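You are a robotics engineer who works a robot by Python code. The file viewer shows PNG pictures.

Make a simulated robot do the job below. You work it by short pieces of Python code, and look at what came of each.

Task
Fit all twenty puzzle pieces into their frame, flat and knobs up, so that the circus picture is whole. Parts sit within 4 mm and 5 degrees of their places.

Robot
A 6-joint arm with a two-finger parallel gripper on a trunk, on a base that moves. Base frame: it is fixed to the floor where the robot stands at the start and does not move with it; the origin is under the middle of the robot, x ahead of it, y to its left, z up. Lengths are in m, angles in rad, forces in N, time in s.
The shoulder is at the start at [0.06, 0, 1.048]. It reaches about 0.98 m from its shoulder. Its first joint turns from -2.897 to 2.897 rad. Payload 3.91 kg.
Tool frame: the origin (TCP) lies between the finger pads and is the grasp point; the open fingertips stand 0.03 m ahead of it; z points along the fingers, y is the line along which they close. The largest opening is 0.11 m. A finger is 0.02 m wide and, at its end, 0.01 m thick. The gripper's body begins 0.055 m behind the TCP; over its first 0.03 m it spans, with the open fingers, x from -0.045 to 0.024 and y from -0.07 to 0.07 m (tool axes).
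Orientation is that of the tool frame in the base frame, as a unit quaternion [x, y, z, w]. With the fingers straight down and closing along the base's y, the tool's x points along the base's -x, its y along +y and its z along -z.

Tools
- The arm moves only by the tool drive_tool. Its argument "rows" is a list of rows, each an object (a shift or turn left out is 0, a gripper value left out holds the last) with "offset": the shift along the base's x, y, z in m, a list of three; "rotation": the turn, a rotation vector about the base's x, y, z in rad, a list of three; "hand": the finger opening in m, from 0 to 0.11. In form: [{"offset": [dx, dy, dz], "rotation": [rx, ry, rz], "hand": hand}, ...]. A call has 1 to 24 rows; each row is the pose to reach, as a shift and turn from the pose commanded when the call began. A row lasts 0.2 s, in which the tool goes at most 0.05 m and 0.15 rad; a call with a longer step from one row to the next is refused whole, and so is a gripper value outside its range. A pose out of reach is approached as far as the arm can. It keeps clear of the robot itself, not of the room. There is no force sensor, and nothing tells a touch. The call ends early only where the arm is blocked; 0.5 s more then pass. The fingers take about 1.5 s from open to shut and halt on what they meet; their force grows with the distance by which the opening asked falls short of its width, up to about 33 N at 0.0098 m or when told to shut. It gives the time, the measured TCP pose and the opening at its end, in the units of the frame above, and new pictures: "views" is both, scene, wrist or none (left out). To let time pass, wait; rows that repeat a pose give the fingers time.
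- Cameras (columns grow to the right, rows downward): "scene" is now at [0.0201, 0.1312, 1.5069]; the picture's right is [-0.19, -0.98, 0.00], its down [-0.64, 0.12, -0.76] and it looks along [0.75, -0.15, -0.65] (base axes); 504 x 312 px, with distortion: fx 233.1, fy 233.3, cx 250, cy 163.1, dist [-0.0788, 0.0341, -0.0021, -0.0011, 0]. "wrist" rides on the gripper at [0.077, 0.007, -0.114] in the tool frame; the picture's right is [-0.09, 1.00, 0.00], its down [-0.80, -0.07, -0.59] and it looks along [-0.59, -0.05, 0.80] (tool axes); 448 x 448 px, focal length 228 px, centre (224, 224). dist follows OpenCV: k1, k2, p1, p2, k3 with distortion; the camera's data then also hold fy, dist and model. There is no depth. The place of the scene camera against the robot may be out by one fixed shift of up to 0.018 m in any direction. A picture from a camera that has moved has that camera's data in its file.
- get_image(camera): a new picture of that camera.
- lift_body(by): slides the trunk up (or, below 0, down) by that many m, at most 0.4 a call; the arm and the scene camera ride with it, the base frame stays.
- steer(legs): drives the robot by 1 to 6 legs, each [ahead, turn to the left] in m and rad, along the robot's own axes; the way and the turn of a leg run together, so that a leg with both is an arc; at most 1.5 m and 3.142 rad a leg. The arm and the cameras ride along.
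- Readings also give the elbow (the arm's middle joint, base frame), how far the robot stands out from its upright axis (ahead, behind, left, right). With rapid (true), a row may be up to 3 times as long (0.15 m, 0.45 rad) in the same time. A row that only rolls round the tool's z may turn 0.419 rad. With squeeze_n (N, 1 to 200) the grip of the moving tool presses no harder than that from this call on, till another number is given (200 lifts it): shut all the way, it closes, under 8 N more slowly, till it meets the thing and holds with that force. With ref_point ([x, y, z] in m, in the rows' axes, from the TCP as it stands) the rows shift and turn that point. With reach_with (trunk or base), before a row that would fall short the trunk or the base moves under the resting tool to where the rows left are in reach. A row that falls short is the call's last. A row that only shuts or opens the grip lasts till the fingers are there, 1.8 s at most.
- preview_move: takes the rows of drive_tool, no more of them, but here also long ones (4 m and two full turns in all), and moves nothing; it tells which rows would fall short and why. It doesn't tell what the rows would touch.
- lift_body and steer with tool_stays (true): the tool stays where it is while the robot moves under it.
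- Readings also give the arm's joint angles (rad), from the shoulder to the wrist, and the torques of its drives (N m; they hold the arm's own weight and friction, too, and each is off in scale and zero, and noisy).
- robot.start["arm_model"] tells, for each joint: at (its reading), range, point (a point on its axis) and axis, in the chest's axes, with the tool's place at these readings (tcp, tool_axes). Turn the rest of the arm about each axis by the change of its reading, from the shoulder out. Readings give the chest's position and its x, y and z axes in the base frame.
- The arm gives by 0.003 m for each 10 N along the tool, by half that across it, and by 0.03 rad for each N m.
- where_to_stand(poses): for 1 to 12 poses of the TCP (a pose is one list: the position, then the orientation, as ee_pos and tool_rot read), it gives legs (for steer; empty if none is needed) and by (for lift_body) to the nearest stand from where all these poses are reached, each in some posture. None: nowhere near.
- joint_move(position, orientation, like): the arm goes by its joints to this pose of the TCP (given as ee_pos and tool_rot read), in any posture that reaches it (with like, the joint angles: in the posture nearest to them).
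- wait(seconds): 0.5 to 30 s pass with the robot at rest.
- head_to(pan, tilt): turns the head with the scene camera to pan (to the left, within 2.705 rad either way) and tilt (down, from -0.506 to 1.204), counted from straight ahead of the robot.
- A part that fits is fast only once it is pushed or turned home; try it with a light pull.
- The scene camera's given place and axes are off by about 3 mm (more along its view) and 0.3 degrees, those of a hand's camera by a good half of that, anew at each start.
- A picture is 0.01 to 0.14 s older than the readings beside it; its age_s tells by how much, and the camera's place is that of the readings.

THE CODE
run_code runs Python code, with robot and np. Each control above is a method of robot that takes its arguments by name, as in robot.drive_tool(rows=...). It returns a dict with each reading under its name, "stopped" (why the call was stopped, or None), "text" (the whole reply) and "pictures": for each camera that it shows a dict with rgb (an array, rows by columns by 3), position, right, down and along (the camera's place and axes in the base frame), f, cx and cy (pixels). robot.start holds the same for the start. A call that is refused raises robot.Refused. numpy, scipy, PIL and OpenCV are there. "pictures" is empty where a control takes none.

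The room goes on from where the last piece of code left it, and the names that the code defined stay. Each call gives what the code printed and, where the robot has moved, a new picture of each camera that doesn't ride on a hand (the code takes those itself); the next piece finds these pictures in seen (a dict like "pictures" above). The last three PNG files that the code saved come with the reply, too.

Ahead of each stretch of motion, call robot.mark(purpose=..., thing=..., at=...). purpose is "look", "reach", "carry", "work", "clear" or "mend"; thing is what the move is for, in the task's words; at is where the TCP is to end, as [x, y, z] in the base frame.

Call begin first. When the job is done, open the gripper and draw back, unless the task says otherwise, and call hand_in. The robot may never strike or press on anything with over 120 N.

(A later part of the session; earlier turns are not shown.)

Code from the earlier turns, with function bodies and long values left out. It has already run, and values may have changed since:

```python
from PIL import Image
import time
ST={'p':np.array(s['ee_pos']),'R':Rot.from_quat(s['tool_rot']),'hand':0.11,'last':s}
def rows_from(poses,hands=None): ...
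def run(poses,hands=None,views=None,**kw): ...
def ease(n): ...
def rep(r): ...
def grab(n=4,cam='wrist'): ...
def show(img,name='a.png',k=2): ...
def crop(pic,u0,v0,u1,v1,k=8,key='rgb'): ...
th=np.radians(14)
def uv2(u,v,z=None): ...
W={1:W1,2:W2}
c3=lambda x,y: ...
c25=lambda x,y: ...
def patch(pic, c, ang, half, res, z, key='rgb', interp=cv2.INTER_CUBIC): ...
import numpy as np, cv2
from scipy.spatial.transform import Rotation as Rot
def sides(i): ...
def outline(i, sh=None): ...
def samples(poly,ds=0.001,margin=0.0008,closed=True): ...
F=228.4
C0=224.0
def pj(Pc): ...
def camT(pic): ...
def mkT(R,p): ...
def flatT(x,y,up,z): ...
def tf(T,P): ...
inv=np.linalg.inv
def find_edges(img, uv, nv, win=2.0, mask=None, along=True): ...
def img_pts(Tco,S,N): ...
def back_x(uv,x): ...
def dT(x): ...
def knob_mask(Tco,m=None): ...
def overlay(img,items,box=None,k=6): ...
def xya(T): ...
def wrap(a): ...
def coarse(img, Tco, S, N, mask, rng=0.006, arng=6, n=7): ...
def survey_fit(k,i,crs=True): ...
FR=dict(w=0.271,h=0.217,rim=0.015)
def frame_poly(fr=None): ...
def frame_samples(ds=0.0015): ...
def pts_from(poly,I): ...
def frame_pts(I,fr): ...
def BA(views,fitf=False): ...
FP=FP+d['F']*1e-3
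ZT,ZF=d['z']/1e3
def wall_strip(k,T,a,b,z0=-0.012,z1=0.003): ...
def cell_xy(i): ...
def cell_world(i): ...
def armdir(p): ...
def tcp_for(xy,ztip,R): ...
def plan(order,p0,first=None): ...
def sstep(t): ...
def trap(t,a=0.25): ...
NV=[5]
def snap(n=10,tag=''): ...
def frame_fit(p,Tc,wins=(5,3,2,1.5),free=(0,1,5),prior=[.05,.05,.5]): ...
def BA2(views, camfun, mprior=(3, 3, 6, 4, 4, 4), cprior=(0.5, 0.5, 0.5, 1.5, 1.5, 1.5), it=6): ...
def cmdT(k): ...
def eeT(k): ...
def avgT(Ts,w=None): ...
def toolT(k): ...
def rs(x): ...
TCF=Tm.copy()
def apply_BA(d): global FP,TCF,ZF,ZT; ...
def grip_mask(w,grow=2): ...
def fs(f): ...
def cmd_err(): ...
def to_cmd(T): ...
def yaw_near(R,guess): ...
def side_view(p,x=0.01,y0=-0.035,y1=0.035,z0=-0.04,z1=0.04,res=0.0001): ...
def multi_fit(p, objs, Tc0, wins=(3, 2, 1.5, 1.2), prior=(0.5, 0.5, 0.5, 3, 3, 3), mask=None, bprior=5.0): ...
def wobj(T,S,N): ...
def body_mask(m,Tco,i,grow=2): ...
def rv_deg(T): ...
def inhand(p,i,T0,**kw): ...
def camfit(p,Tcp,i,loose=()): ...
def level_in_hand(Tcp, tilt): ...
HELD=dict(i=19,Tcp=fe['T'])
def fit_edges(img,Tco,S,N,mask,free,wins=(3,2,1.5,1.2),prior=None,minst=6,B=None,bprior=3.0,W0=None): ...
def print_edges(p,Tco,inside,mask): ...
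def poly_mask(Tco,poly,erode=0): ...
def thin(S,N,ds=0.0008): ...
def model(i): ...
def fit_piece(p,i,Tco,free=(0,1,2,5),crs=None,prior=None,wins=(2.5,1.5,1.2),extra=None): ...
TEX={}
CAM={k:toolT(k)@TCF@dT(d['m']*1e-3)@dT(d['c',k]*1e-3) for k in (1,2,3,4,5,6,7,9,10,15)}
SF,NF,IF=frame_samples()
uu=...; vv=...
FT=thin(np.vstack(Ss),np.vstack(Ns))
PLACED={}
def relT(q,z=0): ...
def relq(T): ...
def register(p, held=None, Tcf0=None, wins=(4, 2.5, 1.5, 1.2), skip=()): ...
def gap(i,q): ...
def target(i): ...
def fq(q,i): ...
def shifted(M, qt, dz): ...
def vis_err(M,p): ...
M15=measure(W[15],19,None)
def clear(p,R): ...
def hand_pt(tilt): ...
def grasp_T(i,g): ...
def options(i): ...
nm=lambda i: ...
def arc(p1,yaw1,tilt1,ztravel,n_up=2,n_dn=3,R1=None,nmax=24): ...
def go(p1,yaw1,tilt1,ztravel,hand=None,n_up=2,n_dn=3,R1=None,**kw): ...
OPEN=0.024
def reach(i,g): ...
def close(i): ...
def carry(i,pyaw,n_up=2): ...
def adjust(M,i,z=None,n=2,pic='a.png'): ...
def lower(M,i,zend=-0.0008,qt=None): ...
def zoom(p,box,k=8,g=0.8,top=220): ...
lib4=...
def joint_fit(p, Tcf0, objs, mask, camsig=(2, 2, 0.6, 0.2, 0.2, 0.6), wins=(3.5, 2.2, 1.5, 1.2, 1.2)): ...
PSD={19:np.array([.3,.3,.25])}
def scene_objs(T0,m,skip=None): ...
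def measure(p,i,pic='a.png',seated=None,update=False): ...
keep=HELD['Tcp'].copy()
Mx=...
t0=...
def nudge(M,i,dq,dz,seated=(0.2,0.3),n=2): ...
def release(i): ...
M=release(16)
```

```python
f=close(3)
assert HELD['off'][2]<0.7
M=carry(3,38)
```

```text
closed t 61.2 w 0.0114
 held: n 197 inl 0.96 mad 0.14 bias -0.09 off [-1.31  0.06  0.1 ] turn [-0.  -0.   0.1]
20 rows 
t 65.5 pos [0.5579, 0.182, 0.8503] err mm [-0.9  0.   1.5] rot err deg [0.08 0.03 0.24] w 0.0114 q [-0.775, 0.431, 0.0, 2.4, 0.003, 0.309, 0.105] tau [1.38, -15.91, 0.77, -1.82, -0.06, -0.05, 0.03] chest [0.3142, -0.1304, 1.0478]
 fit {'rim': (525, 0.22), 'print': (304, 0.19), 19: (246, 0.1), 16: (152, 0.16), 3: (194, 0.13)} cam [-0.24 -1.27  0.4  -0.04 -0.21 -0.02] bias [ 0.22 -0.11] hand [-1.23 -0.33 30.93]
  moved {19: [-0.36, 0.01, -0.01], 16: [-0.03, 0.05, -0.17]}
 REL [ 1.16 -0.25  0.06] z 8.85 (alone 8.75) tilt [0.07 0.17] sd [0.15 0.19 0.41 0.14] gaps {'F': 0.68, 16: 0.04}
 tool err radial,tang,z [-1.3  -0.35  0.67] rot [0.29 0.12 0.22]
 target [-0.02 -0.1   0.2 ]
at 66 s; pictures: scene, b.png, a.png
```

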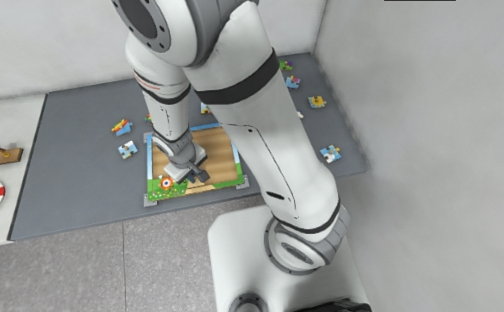

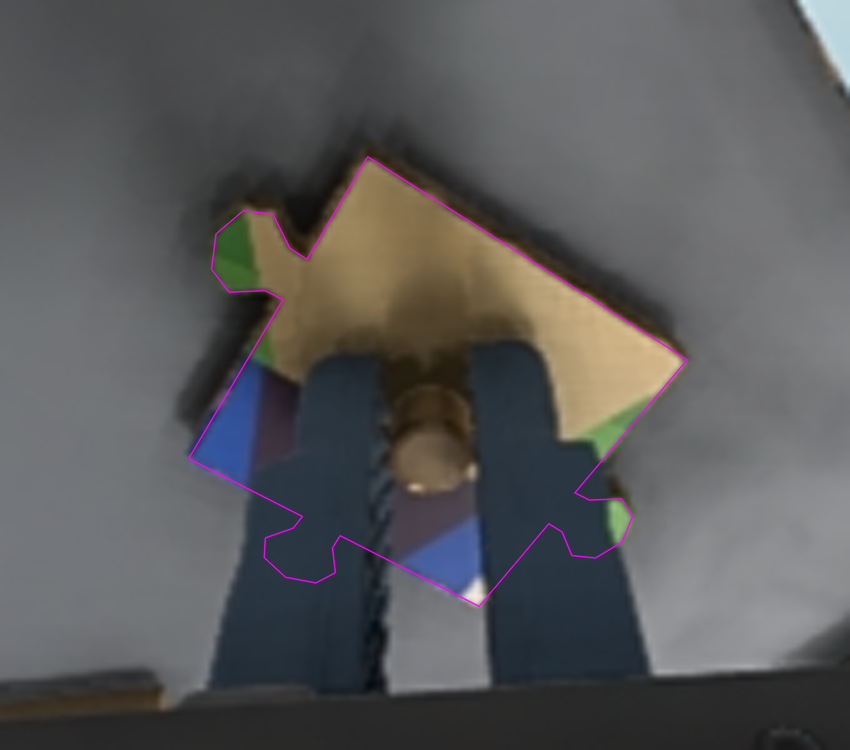

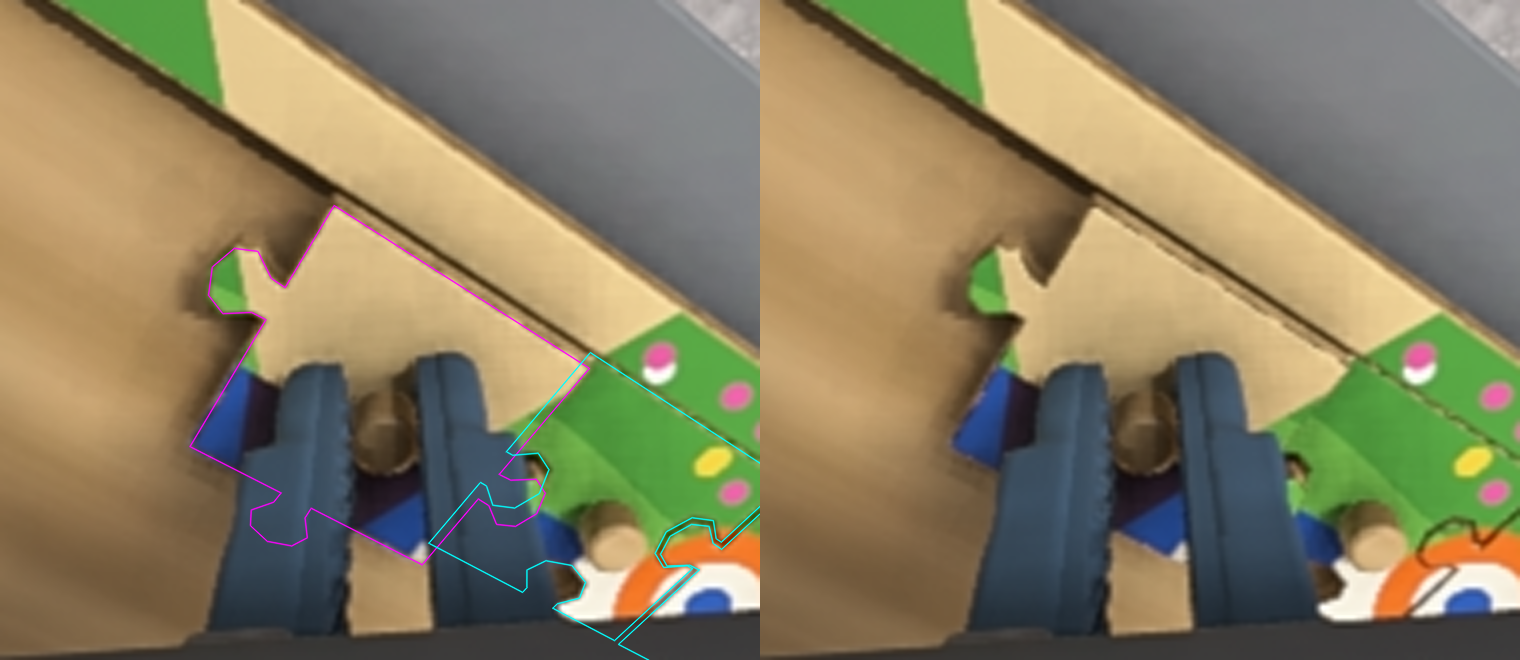

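```python
def adopt(M,i):
    g=M['g']
    for j in PLACED:
        if j!=i and j in g['stats'] and g['stats'][j][0]>25:
            PLACED[j]=relq(g['T'][j]);PSD[j]=np.minimum(g['sd'][j][[0,1,5]],PSD[j]+0.03)
def lower(M,i,zend=0.0003,qt=None):
    qt=target(i) if qt is None else qt;z=M['T'][2,3];dz=zend-z
    ps=[shifted(M,qt,f_*dz) for f_ in (0.05,0.35,0.75,0.97,1.0)]
    r=run(ps);rep(r)
    p=snap(12,'seat%d'%i);M=measure(p,i);vis_err(M,p);HELD['Tcp']=M['Tcp'];return M
adopt(M,3);print(fq(target(3),3))
M=adjust(M,3,z=0.0075)
if min(gap(3,M['q']).values())>0.4: M=lower(M,3)
```

```text
[-0.05 -0.1   0.23]
t 66.0 pos [0.5573, 0.1813, 0.848] err mm [-1.3 -1.9  0.5] rot err deg [0.08 0.03 0.07] w 0.0114 q [-0.775, 0.436, 0.0, 2.398, 0.003, 0.307, 0.106] tau [0.9, -15.66, 0.07, -2.16, -0.09, -0.05, 0.08] chest [0.3144, -0.1303, 1.0478]
 fit {'rim': (523, 0.21), 'print': (284, 0.21), 19: (243, 0.11), 16: (150, 0.13), 3: (194, 0.13)} cam [ 0.33 -0.96  0.05 -0.   -0.22 -0.01] bias [ 0.3  -0.07] hand [-1.28 -0.34 31.04]
  moved {19: [-0.19, 0.02, 0.01], 16: [-0.06, -0.0, -0.04]}
 REL [ 0.09 -0.02  0.12] z 7.61 (alone 7.73) tilt [0.12 0.19] sd [0.14 0.19 0.4  0.14] gaps {'F': 0.88, 16: 0.51}
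 tool err radial,tang,z [-1.39 -0.5   0.88] rot [0.29 0.14 0.1 ]
t 67.3 pos [0.5581, 0.1832, 0.8427] err mm [-0.4 -0.1  2.5] rot err deg [ 0.08  0.03 -0.04] w 0.0114 q [-0.777, 0.456, 0.0, 2.396, 0.005, 0.288, 0.106] tau [1.11, -15.64, 0.59, -2.41, -0.07, -0.08, 0.15] chest [0.3143, -0.1304, 1.0478]
 fit {'rim': (473, 0.21), 'print': (252, 0.23), 19: (180, 0.1), 16: (140, 0.16), 3: (198, 0.11)} cam [-0.47 -0.75  1.37 -0.   -0.17 -0.07] bias [ 0.41 -0.12] hand [-1.03 -0.23 30.76]
  moved {19: [-0.14, -0.1, -0.05], 16: [-0.26, 0.01, 0.12]}
 REL [-0.29  0.04  0.21] z 0.75 (alone 0.75) tilt [-0.12 -0.18] sd [0.15 0.18 0.39 0.14] gaps {'F': 0.9, 16: 0.55}
 tool err radial,tang,z [-0.87 -0.54  1.06] rot [0.26 0.13 0.04]
at 67 s; pictures: scene, a.png
```

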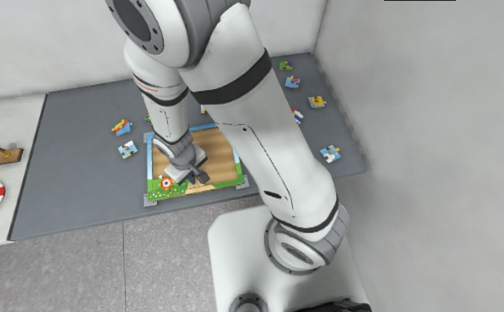

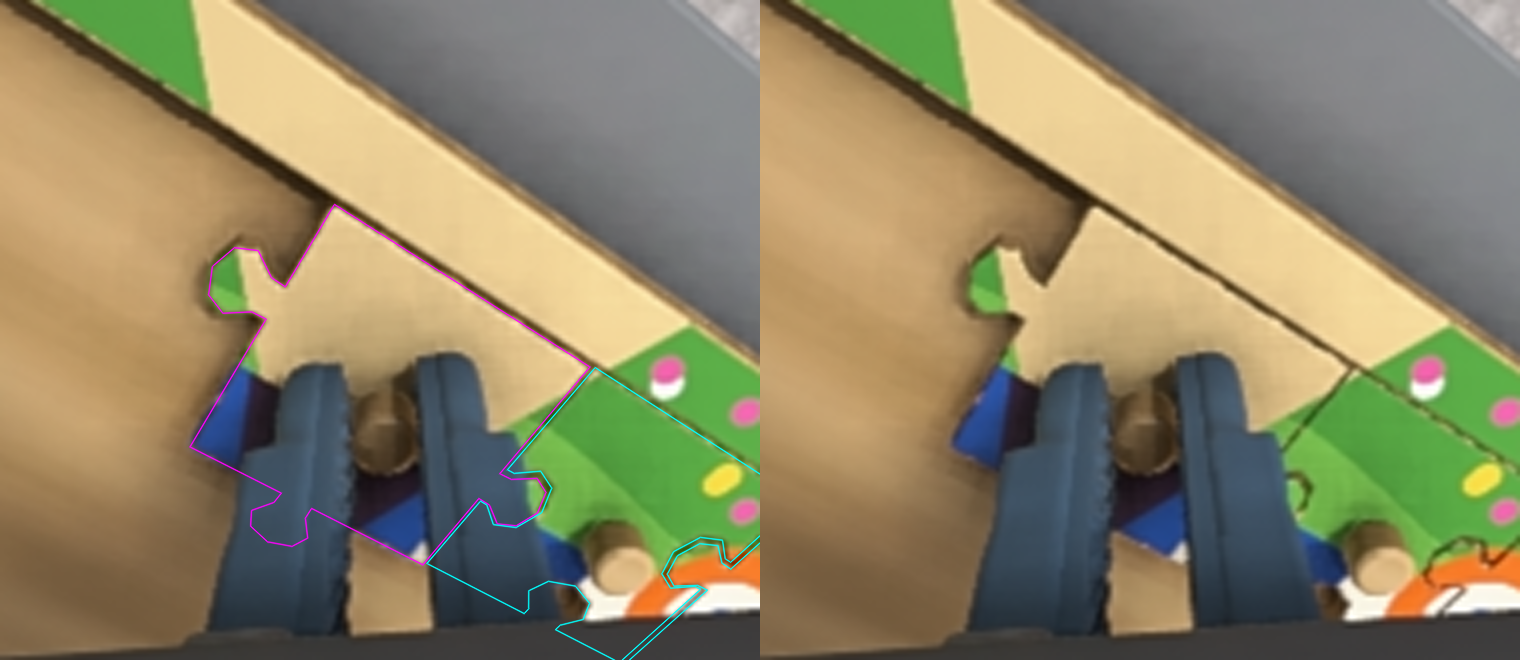

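```python
def scene_objs(T0,m,skip=None):
    inn=IF[:,0]<4
    objs={'rim':dict(T=np.eye(4),S=SF[inn],N=NF[inn],B=np.ones(inn.sum()),sig=[.05,.05,.1,.01,.01,.01,.05],cls=0),
          'out':dict(T=np.eye(4),S=SF[~inn],N=NF[~inn],B=np.ones((~inn).sum()),sig=[.3,.3,.1,.01,.01,.01,.2],cls=0)}
    Ti=inv(T0);c=(Ti@inv(TCF)@np.array([0,0,.03,1]))[:2]
    objs['print']=dict(T=np.eye(4),S=FT[0],N=FT[1],B=np.zeros(len(FT[0])),sig=[.3,.3,.1,.01,.01,.05,.3],cls=0,c0=c)
    for j,q in PLACED.items():
        if j==skip: continue
        m=knob_mask(T0@relT(q),m);S,N,B=model(j);sd=np.hypot(PSD[j],[.15,.15,.2])
        objs[j]=dict(T=relT(q),S=S,N=N,B=B,sig=[sd[0],sd[1],.05,.05,.05,sd[2],.15],cls=1)
    return objs,m
M=release(3)
print({j:fq(q,j).tolist() for j,q in PLACED.items()})
f=reach(6,110)
```

```text
released t 68.3 w 0.0233
 fit {'rim': (258, 0.2), 'out': (211, 0.18), 'print': (252, 0.2), 19: (179, 0.11), 16: (135, 0.12), 3: (205, 0.09)} cam [-0.33 -0.69  1.46  0.03 -0.13 -0.05] bias [ 0.35 -0.11] hand [-1.05 -0.23 31.07]
  moved {19: [-0.16, -0.14, -0.04], 16: [-0.27, -0.06, 0.09]}
 REL [-0.53  0.21  0.13] z 0.00 (alone 0.04) tilt [-0.05 -0.  ] sd [0.13 0.1  0.1  0.12] gaps {'F': 1.11, 16: 0.35}
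{19: [-0.38, 0.09, -0.06], 16: [-0.16, -0.35, -0.11], 3: [-0.53, 0.21, 0.13]}
18 rows 
t 72.2 pos [0.9935, 0.1859, 0.8371] err mm [-0.8 -0.5  1.2] rot err deg [ 0.03 -0.07  0.22] w 0.0233 q [-0.215, 1.035, 0.0, 1.136, 0.0, 0.967, -1.714] tau [0.62, -29.42, 0.22, -5.98, -0.02, -0.02, 0.17] chest [0.3144, -0.1305, 1.0478]
 open: n 221 inl 0.90 mad 0.14 bias -0.13 off [-1.55  0.22 -0.04] sd [0.16 0.05 0.3  0.17 0.07]
at 72 s; pictures: scene, c.png, b.png
```

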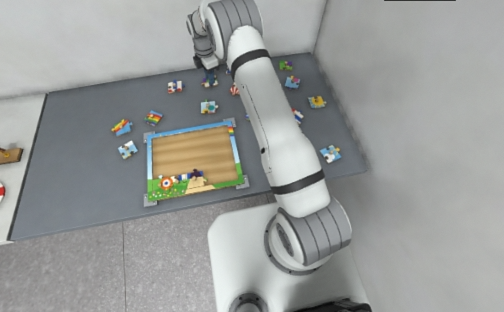

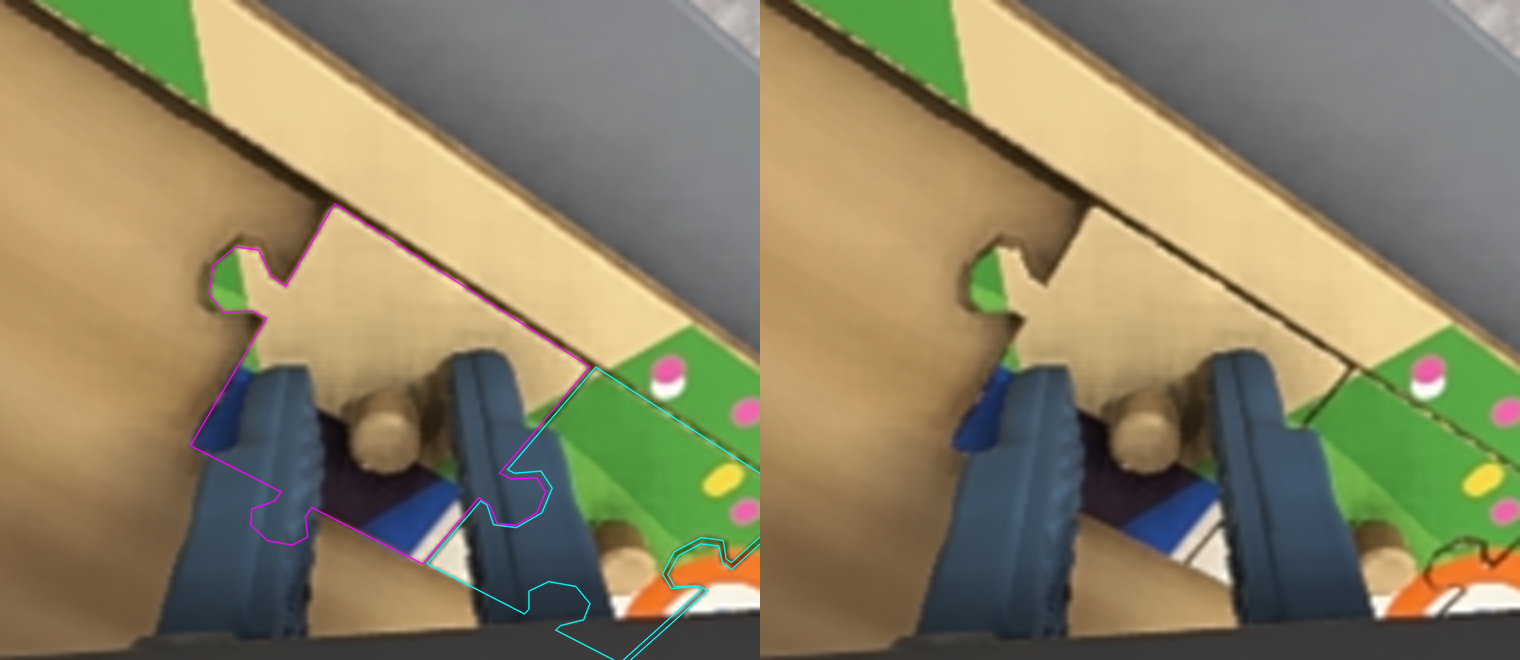

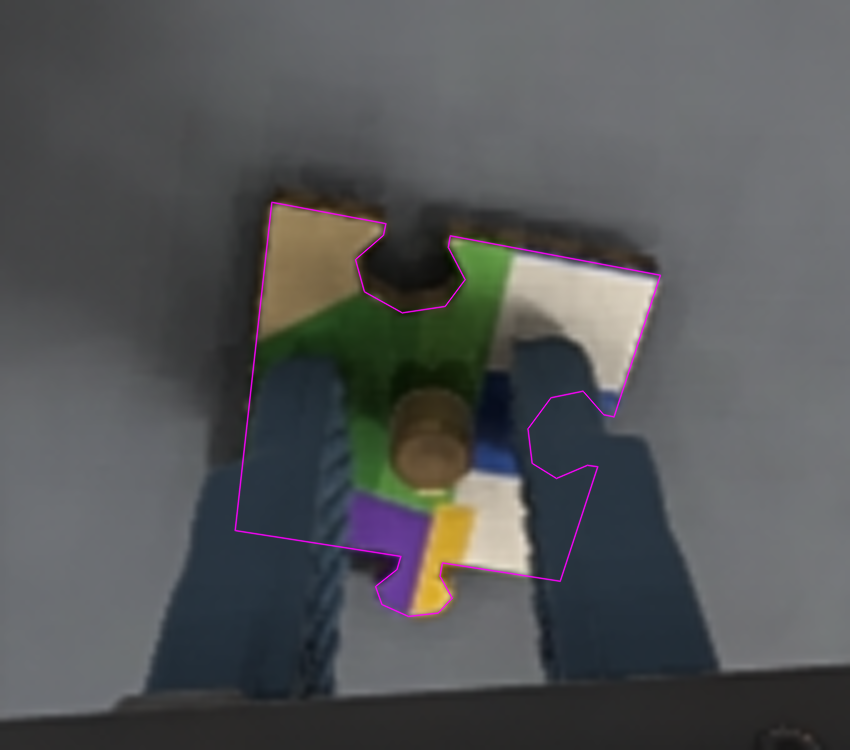

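```python
def frame_err(i,yaw):
    c=cell_world(i);E=[];D=[];w=[]
    for k,p in W.items():
        if 'Tt' in p and p['tag'][:3] in('hov','adj'):
            Tt=p['Tt'];E.append(Tt[:3,3]-p['cmd'][0]);D.append((Rot.from_matrix(Tt[:3,:3])*p['cmd'][1].inv()).as_rotvec())
            dy=np.degrees(wrap(np.radians(yaw_near(p['cmd'][1],0)-yaw)))
            w.append(1/(1+(np.linalg.norm(Tt[:2,3]-c[:2])/0.12)**2)/(1+(dy/70)**2))
    return np.average(E,0,w),np.average(D,0,w)
HOV=0.0085
def carry(i,pyaw,n_up=2):
    Ttp=TCF@HELD['Tcp'];T=flatT(*FP,ZF)@relT(target(i),HOV)@inv(Ttp)
    dp,dr=frame_err(i,pyaw);p1=T[:3,3]-dp;R1=Rot.from_rotvec(-dr*[.5,.5,1])*Rot.from_matrix(T[:3,:3]);y=yaw_near(R1,pyaw)
    robot.mark(purpose='carry',thing=nm(i),at=(p1-[0,0,HOV]).tolist())
    r=go(p1,y,ST['tilt'],ZT+0.042,R1=R1,n_up=n_up)
    assert r['width']>0.0095,'piece lost'
    p=snap(12,'hov%d'%i);M=measure(p,i);vis_err(M,p);HELD['Tcp']=M['Tcp'];adopt(M,i);print(' target',fq(target(i),i),{k:round(float(v),2) for k,v in gap(i,target(i)).items()});return M
f=close(6)
assert HELD['off'][2]<0.7
M=carry(6,-74)
```

```text
closed t 73.6 w 0.0112
 held: n 203 inl 0.91 mad 0.16 bias -0.13 off [-1.47  0.06 -0.39] turn [-0.    0.   -0.23]
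Traceback (most recent call last):
  File "code56", line 20, in <module>
    M=carry(6,-74)
  File "code56", line 15, in carry
    r=go(p1,y,ST['tilt'],ZT+0.042,R1=R1,n_up=n_up)
  File "code44", line 33, in go
    assert 'every row is in reach' in pv,pv
           ^^^^^^^^^^^^^^^^^^^^^^^^^^^^^
AssertionError: would fall short: row 20, 21, 22, 23, 24 (row 20: joint 6 at its end (1 is at the shoulder); short by 0.003 m and 1.274 rad; another posture of the arm reaches the last pose; with reach_with the robot looks for a place from which the rows are in reach)
at 74 s; pictures: scene, b.png
```

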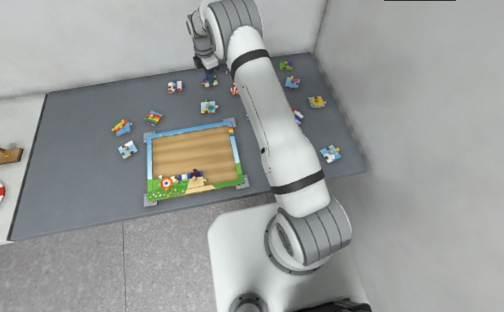

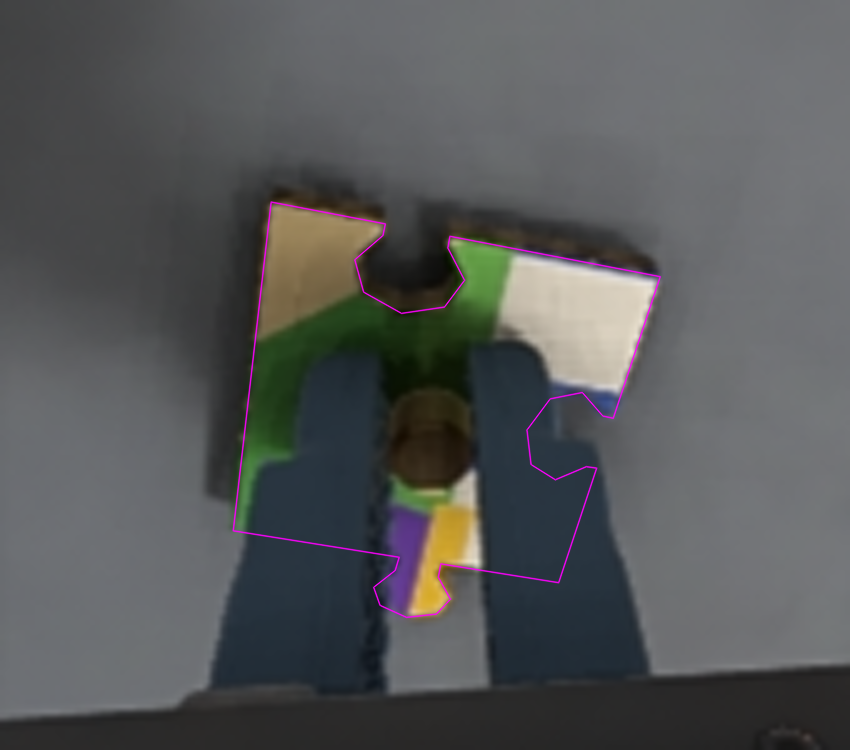

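```python
def rows_from(poses,hands=None):
    rows=[];prev=np.zeros(3)
    for i,(p,R) in enumerate(poses):
        rv=(R*ST['R'].inv()).as_rotvec();n=np.linalg.norm(rv)
        if n>1e-6:
            alt=rv*(1-2*np.pi/n)
            if np.linalg.norm(alt-prev)<np.linalg.norm(rv-prev): rv=alt
        prev=rv
        row={'offset':[float(x) for x in p-ST['p']],'rotation':[float(x) for x in rv]}
        if hands is not None and hands[i] is not None: row['hand']=float(hands[i])
        rows.append(row)
    return rows
M=carry(6,-74)
```

```text
24 rows rapid
t 78.9 pos [0.5722, 0.1327, 0.8502] err mm [-0.3 -0.6  2. ] rot err deg [0.11 0.22 0.33] w 0.0112 q [-0.654, 0.394, 0.0, 2.491, 0.017, 0.257, 1.925] tau [1.24, -14.92, 0.62, -1.54, -0.09, 0.0, 0.11] chest [0.3142, -0.1306, 1.0478]
 fit {'rim': (86, 0.26), 'out': (143, 0.12), 'print': (83, 0.43), 16: (138, 0.26), 3: (306, 0.16), 6: (206, 0.15)} cam [ 0.17 -0.4   0.6  -0.    0.16 -0.19] bias [ 0.52 -0.13] hand [-1.43 -0.35 30.49]
  moved {16: [-0.03, -0.24, 0.03], 3: [0.05, -0.24, 0.15]}
 REL [-1.77  0.93  0.07] z 8.84 (alone 8.96) tilt [ 0.54 -0.37] sd [0.24 0.11 0.42 0.12] gaps {'F': 1.85, 3: -0.3}
 tool err radial,tang,z [0.4  0.08 0.85] rot [0.01 0.12 0.5 ]
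 target [-0.31  0.05 -0.21] {'F': 0.91, 3: 0.61}
at 79 s; pictures: scene, a.png
```

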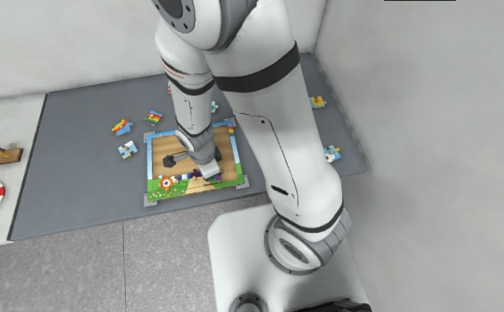

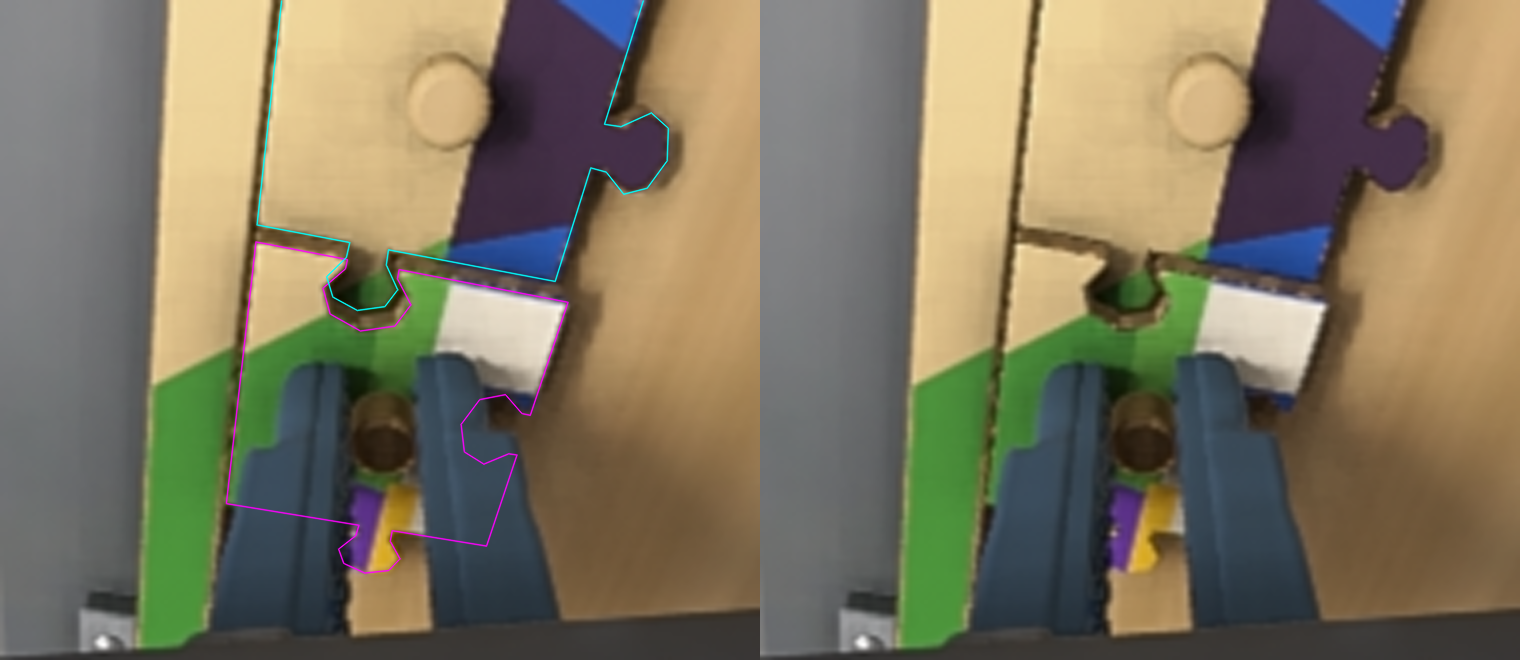

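```python
def frame_err(i,yaw):
    c=cell_world(i);A=[];b=[];D=[];w=[]
    def row(y,pos):
        y=np.radians(y);d=(pos[:2]-FP[:2])/0.1
        return np.array([[1,0,np.cos(y),-np.sin(y),.3*d[0],.3*d[1],0,0],[0,1,np.sin(y),np.cos(y),0,0,.3*d[0],.3*d[1]]])
    Z=[]
    for k,p in W.items():
        if 'Tt' in p and p['tag'][:3]=='hov':
            Tt=p['Tt'];e=Tt[:3,3]-p['cmd'][0];A.append(row(yaw_near(p['cmd'][1],0),Tt[:3,3]));b.append(e[:2]);Z.append(e[2]);D.append((Rot.from_matrix(Tt[:3,:3])*p['cmd'][1].inv()).as_rotvec())
    A=np.vstack(A);b=np.concatenate(b);x=np.linalg.solve(A.T@A+0.2*np.eye(8),A.T@b)
    return np.r_[row(yaw,c)@x,np.mean(Z)],np.mean(D,0)
M=adjust(M,6,z=0.0075)
if min(gap(6,M['q']).values())>0.4: M=lower(M,6)
```

```text
t 79.3 pos [0.5719, 0.1322, 0.8488] err mm [-0.1  0.5  2. ] rot err deg [0.25 0.   0.19] w 0.0112 q [-0.653, 0.398, 0.0, 2.492, 0.017, 0.251, 1.93] tau [0.77, -14.23, 0.15, -1.77, -0.05, 0.03, 0.1] chest [0.3144, -0.1305, 1.0478]
 fit {'rim': (90, 0.24), 'out': (142, 0.11), 'print': (83, 0.47), 16: (136, 0.23), 3: (326, 0.15), 6: (204, 0.15)} cam [ 0.12 -0.14  0.87  0.05  0.06 -0.6 ] bias [-0.01 -0.18] hand [-1.31 -0.32 30.27]
  moved {16: [0.02, 0.18, 0.16], 3: [-0.05, 0.31, 0.1]}
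 REL [-0.7   0.85 -0.01] z 7.64 (alone 7.49) tilt [ 0.64 -0.32] sd [0.25 0.11 0.42 0.12] gaps {'F': 1.8, 3: 0.12}
 tool err radial,tang,z [ 1.12 -0.22  0.78] rot [0.16 0.08 0.75]
at 79 s; pictures: scene, a.png
```

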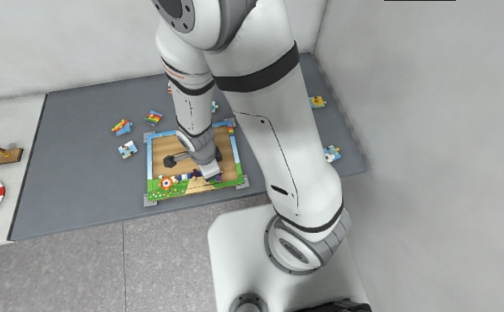

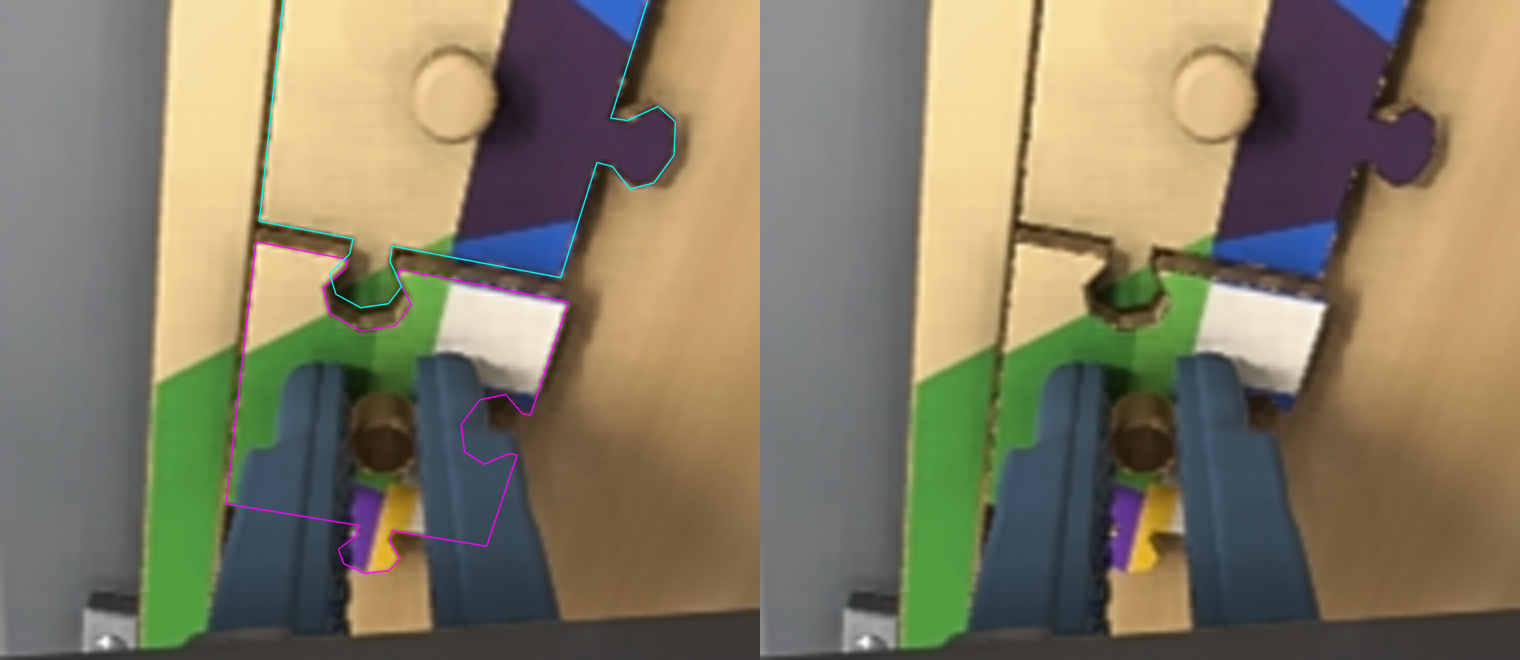

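```python
p=W[NV[0]];g=M['g']
it=[(pj(tf(g['Tcf'],SF[(SF[:,1]<-0.1)])),(255,0,0),'pts'),(pj(tf(g['Tcf'],FT[0][FT[0][:,1]<-0.1])),(0,0,255),'pts')]+[(pj(tf(g['Tcf']@g['T'][j],outline(j))),(0,255,255),'poly') for j in (16,3)]+[(pj(tf(g['Tcf']@g['T'][j],TEX[j][0])),(0,0,0),'pts') for j in (16,3)]
Image.fromarray(overlay(p['rgbf'],it,box=(150,0,330,150),k=8)).save('a.png')
Image.fromarray(overlay(p['rgbf'],[],box=(150,0,330,150),k=8)).save('b.png')
```

```text
at 79 s; pictures: a.png, b.png
```

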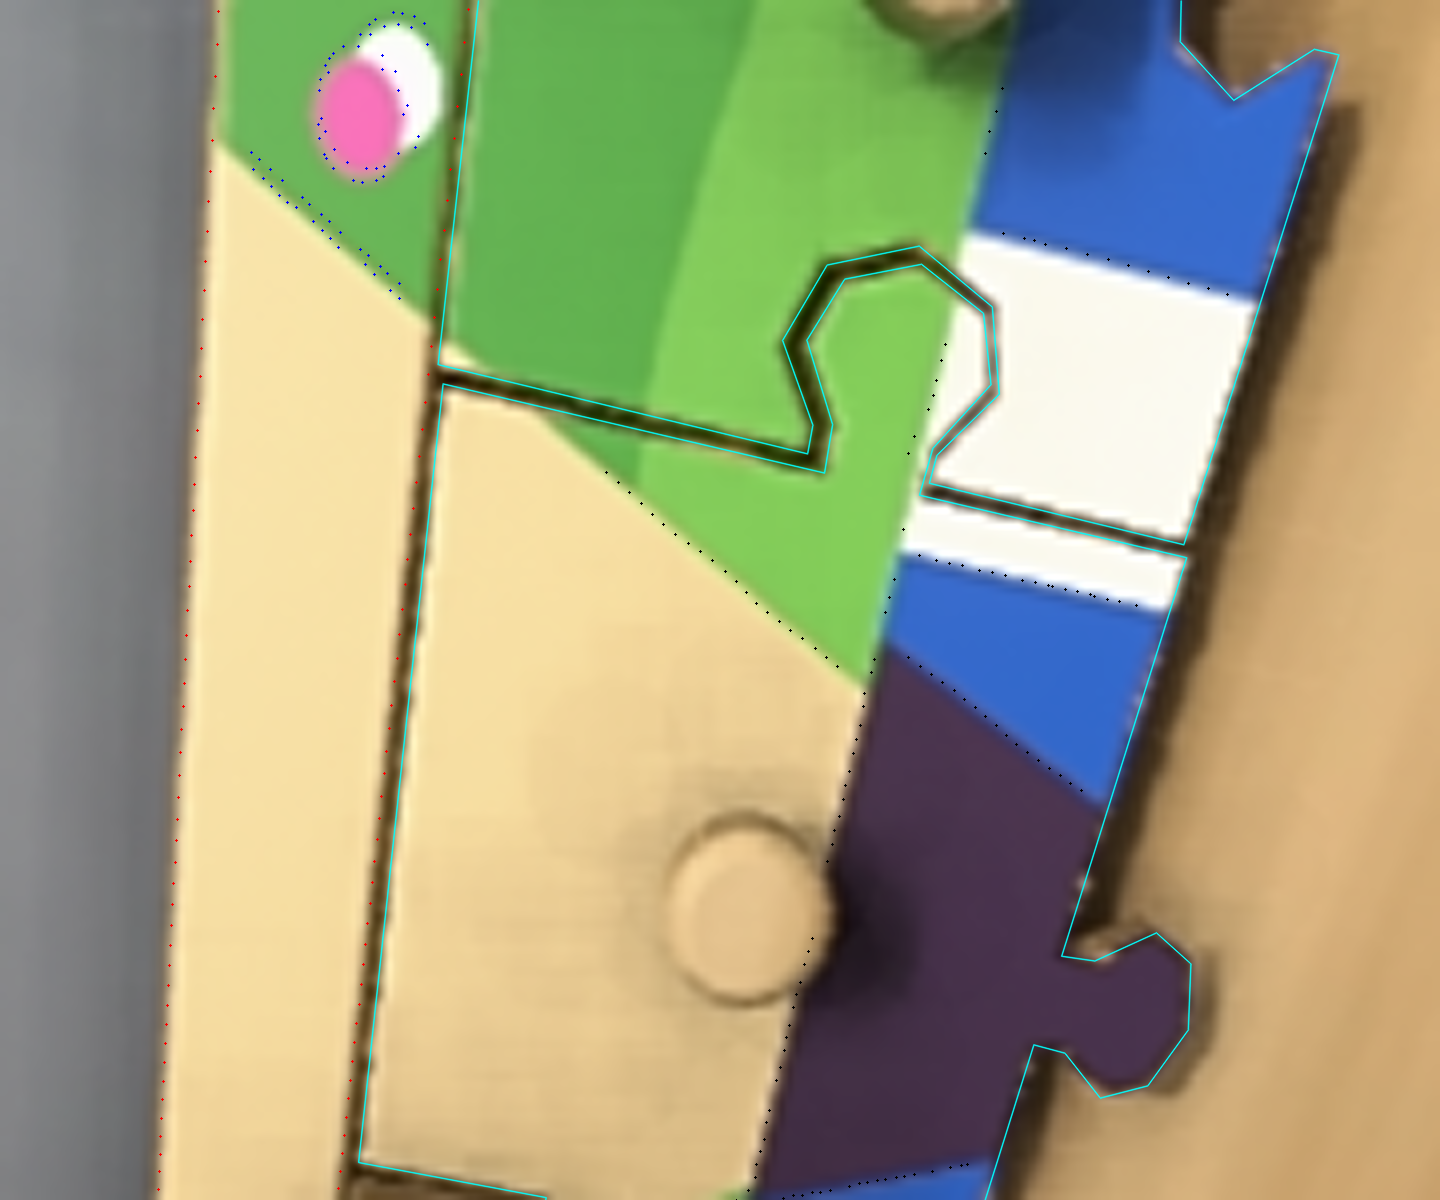

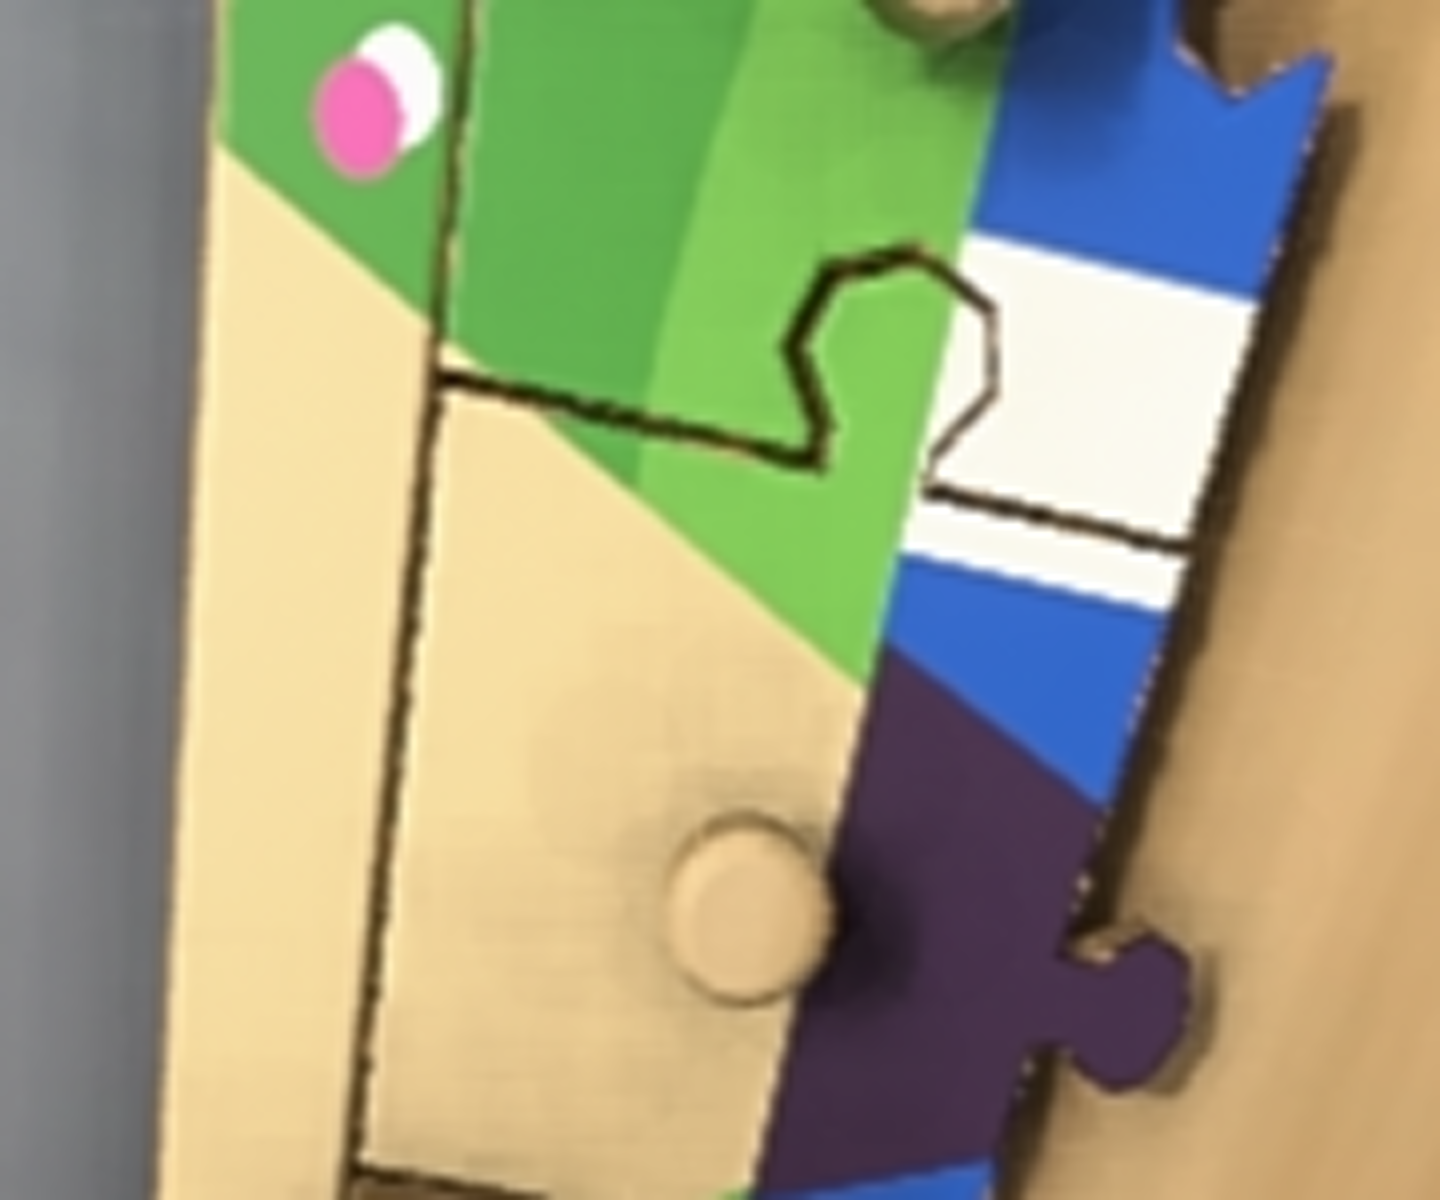

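```python
src=open('lib.py').read();a_=src.index('def find_edges');b_=src.index('def img_pts')
fe_src=src[a_:b_].replace('mask=None,along=True)','mask=None,along=True,pol=None)').replace("sc=m*w*pk;","sc=m*w*pk\n    if pol is not None: sc=sc*np.where((g.sum(2)>0)&(pol[:,None]>0),0.12,1)\n    ")
exec(fe_src)
exec(lib4.replace("o.get('mask',mask));k=st>6","o.get('mask',mask),pol=B*o.get('pol',1));k=st>6"))
Ss=[];Ns=[]
for k in (6,1):
    T=inv(CAM[k])@flatT(*FP,ZF);Ti=inv(T)
    dd=np.stack([(uu-C0)/F,(vv-C0)/F,np.ones_like(uu)],-1)@Ti[:3,:3].T;t=-Ti[2,3]/dd[...,2];XY=Ti[:2,3]+dd[...,:2]*t[...,None]
    ex=np.maximum(np.abs(XY[...,0])-FR['w']/2,np.abs(XY[...,1])-FR['h']/2);ins=(t>0)&(ex>0.002)&(ex<0.013)
    if k==1: ins&=XY[...,0]<0.13
    a_,b_=print_edges(W[k],T,ins,grip_mask(W[k]['width'],3));Ss.append(a_);Ns.append(b_)
FT=thin(np.vstack(Ss),np.vstack(Ns));print(len(FT[0]))
def measure(p,i,pic='a.png',seated=None,update=False):
    f=fit_piece(p,i,HELD['Tcp'],free=range(6),prior=[0,0,.5,.7,.7,0])
    T0=inv(toolT(p['k'])@TCF)@flatT(*FP,ZF);mh=knob_mask(f['T'],grip_mask(p['width']))
    objs,m=scene_objs(T0,knob_mask(f['T'],body_mask(grip_mask(p['width']),f['T'],i)),i);objs['out']['pol']=0
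    g=joint_fit(p,T0,objs,m,wins=(4,2.5,1.5))
    T=inv(g['Tcf'])@f['T'];S,N,B=model(i);zfree=T[2,3]
    if seated is None: Th=relT(relq(T),T[2,3]);sig=[5,5,5,.6,.6,5,.15]
    else:
        o=inv(g['Tcf'])[:3,3];d_=T[:3,3]-o;c=o+d_*(seated[0]*1e-3-o[2])/d_[2];Th=relT([c[0],c[1],relq(T)[2]],c[2]);sig=[5,5,seated[1],.3,.3,5,.15]
    objs[i]=dict(T=Th,S=S,N=N,B=B,sig=sig,cls=1,mask=mh,pol=1 if zfree<0.003 else 0)
    g2=joint_fit(p,T0,objs,m,wins=(4,2.5,1.8,1.4,1.2,1.2))
    T=g2['T'][i];q=relq(T);Tcp=g2['Tcf']@T
    print(' fit',' '.join('%s:%d/%.2f'%(k,v[0],v[1]) for k,v in g2['stats'].items()),'bias',g2['bias'].round(2),'hand',((TCF@Tcp)[:3,3]*1000).round(2))
    nb={j:relq(g2['T'][j]) for j in PLACED if j!=i and j in g2['stats']}
    print('  moved',{j:np.r_[(nb[j]-PLACED[j])[:2]*1000,np.degrees((nb[j]-PLACED[j])[2])].round(2).tolist() for j in nb if g2['stats'][j][0]>25})
    M=dict(T=T,q=q,Tcp=Tcp,Tcf=g2['Tcf'],g=g2,sd=g2['sd'][i][[0,1,5]],zfree=zfree)
    if update: adopt(M,i)
    print(' REL',fq(q,i),'z %.2f (alone %.2f)'%(T[2,3]*1000,zfree*1000),'tilt',np.degrees(T[:2,2]).round(2),'gaps',{k:round(float(v),2) for k,v in gap(i,q).items()})
    if pic:
        it=[(pj(tf(Tcp,outline(i))),(255,0,255),'poly')]+[(pj(tf(g2['Tcf']@g2['T'][j],outline(j))),(0,255,255),'poly') for j in nb if tf(g2['Tcf']@g2['T'][j],outline(j))[:,2].min()>0.03]
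        a_=overlay(p['rgbf'],it,box=(130,90,320,255),k=4);b_=overlay(p['rgbf'],[],box=(130,90,320,255),k=4)
        Image.fromarray(np.hstack([a_,b_])).save(pic)
    return M
_=measure(W[NV[0]-1],6,None)
M=measure(W[NV[0]],6,None,update=True);print({j:fq(q,j).tolist() for j,q in PLACED.items()},fq(target(6),6))
```

```text
261
 fit rim:97/0.12 out:141/0.11 print:57/0.13 16:138/0.22 3:307/0.15 6:206/0.14 bias [ 0.08 -0.2 ] hand [-1.31 -0.33 30.26]
  moved {16: [0.05, 0.19, 0.17], 3: [-0.04, 0.34, 0.1]}
 REL [-1.87  1.41  0.18] z 8.60 (alone 8.48) tilt [ 0.54 -0.41] gaps {'F': 2.29, 3: -0.65}
 fit rim:90/0.24 out:141/0.11 print:57/0.13 16:136/0.21 3:324/0.15 6:204/0.15 bias [-0.   -0.21] hand [-1.27 -0.31 30.2 ]
  moved {16: [0.06, 0.18, 0.16], 3: [-0.03, 0.29, 0.07]}
 REL [-0.71  0.83 -0.03] z 7.55 (alone 7.35) tilt [ 0.65 -0.33] gaps {'F': 1.77, 3: 0.47}
{19: [-0.38, 0.09, -0.06], 16: [-0.14, -0.41, 0.09], 3: [-0.5, 0.27, 0.35]} [-0.3   0.27 -0.52]
at 79 s; pictures: none, as the robot has not moved
```

```python
def target(i):
    from scipy.optimize import minimize
    q0=np.r_[cell_xy(i),0];sc=np.array([1e-3,1e-3,1/70])
    def c(x):
        g=gap(i,q0+x*sc);return (x*x).sum()+8*sum(max(0,(0.75 if k=='F' else 0.68)-v)**2 for k,v in g.items())
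    if c(np.zeros(3))==0: return q0
    return q0+minimize(c,np.zeros(3),method='Nelder-Mead',options=dict(initial_simplex=np.vstack([np.zeros(3),0.2*np.eye(3)]),xatol=.02,fatol=1e-3)).x*sc
def radial(i):
    a=armdir(cell_world(i))+th-(FP[2]-np.pi/2);return np.array([np.cos(a),np.sin(a),0])
def lower(M,i,zend=0.0003,comp=0.3):
    qt=target(i);z=M['T'][2,3];dz=zend-z;print(' aim',fq(qt,i))
    ps=[shifted(M,qt-radial(i)*comp*1e-3,f_*dz) for f_ in (0.05,0.35,0.75,0.97,1.0)]
    r=run(ps);rep(r)
    p=snap(12,'seat%d'%i);M=measure(p,i);vis_err(M,p);HELD['Tcp']=M['Tcp'];return M
vis_err(M,W[NV[0]])
M=lower(M,6)
```

```text
tool err radial,tang,z [ 1.05 -0.23  0.61] rot [0.19 0.03 0.73]
 aim [-0.36  0.4  -0.16]
t 80.5 pos [0.5719, 0.1305, 0.8414] err mm [ 0.4 -0.5  1.8] rot err deg [0.25 0.   0.32] w 0.0112 q [-0.651, 0.419, 0.0, 2.498, 0.019, 0.225, 1.927] tau [1.65, -15.26, 0.16, -1.0, -0.04, -0.03, 0.09] chest [0.3143, -0.1305, 1.0478]
 fit rim:78/0.16 out:133/0.11 print:50/0.11 16:130/0.25 3:301/0.16 6:199/0.17 bias [ 0.04 -0.2 ] hand [-1.61 -0.31 30.82]
  moved {16: [-0.07, 0.12, 0.01], 3: [0.1, -0.04, -0.28]}
 REL [0.5  0.13 0.03] z -0.09 (alone -0.15) tilt [-0.03 -0.64] gaps {'F': 1.07, 3: -0.17}
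 tool err radial,tang,z [ 0.79 -0.44  0.85] rot [0.14 0.09 0.59]
at 81 s; pictures: scene, a.png
```

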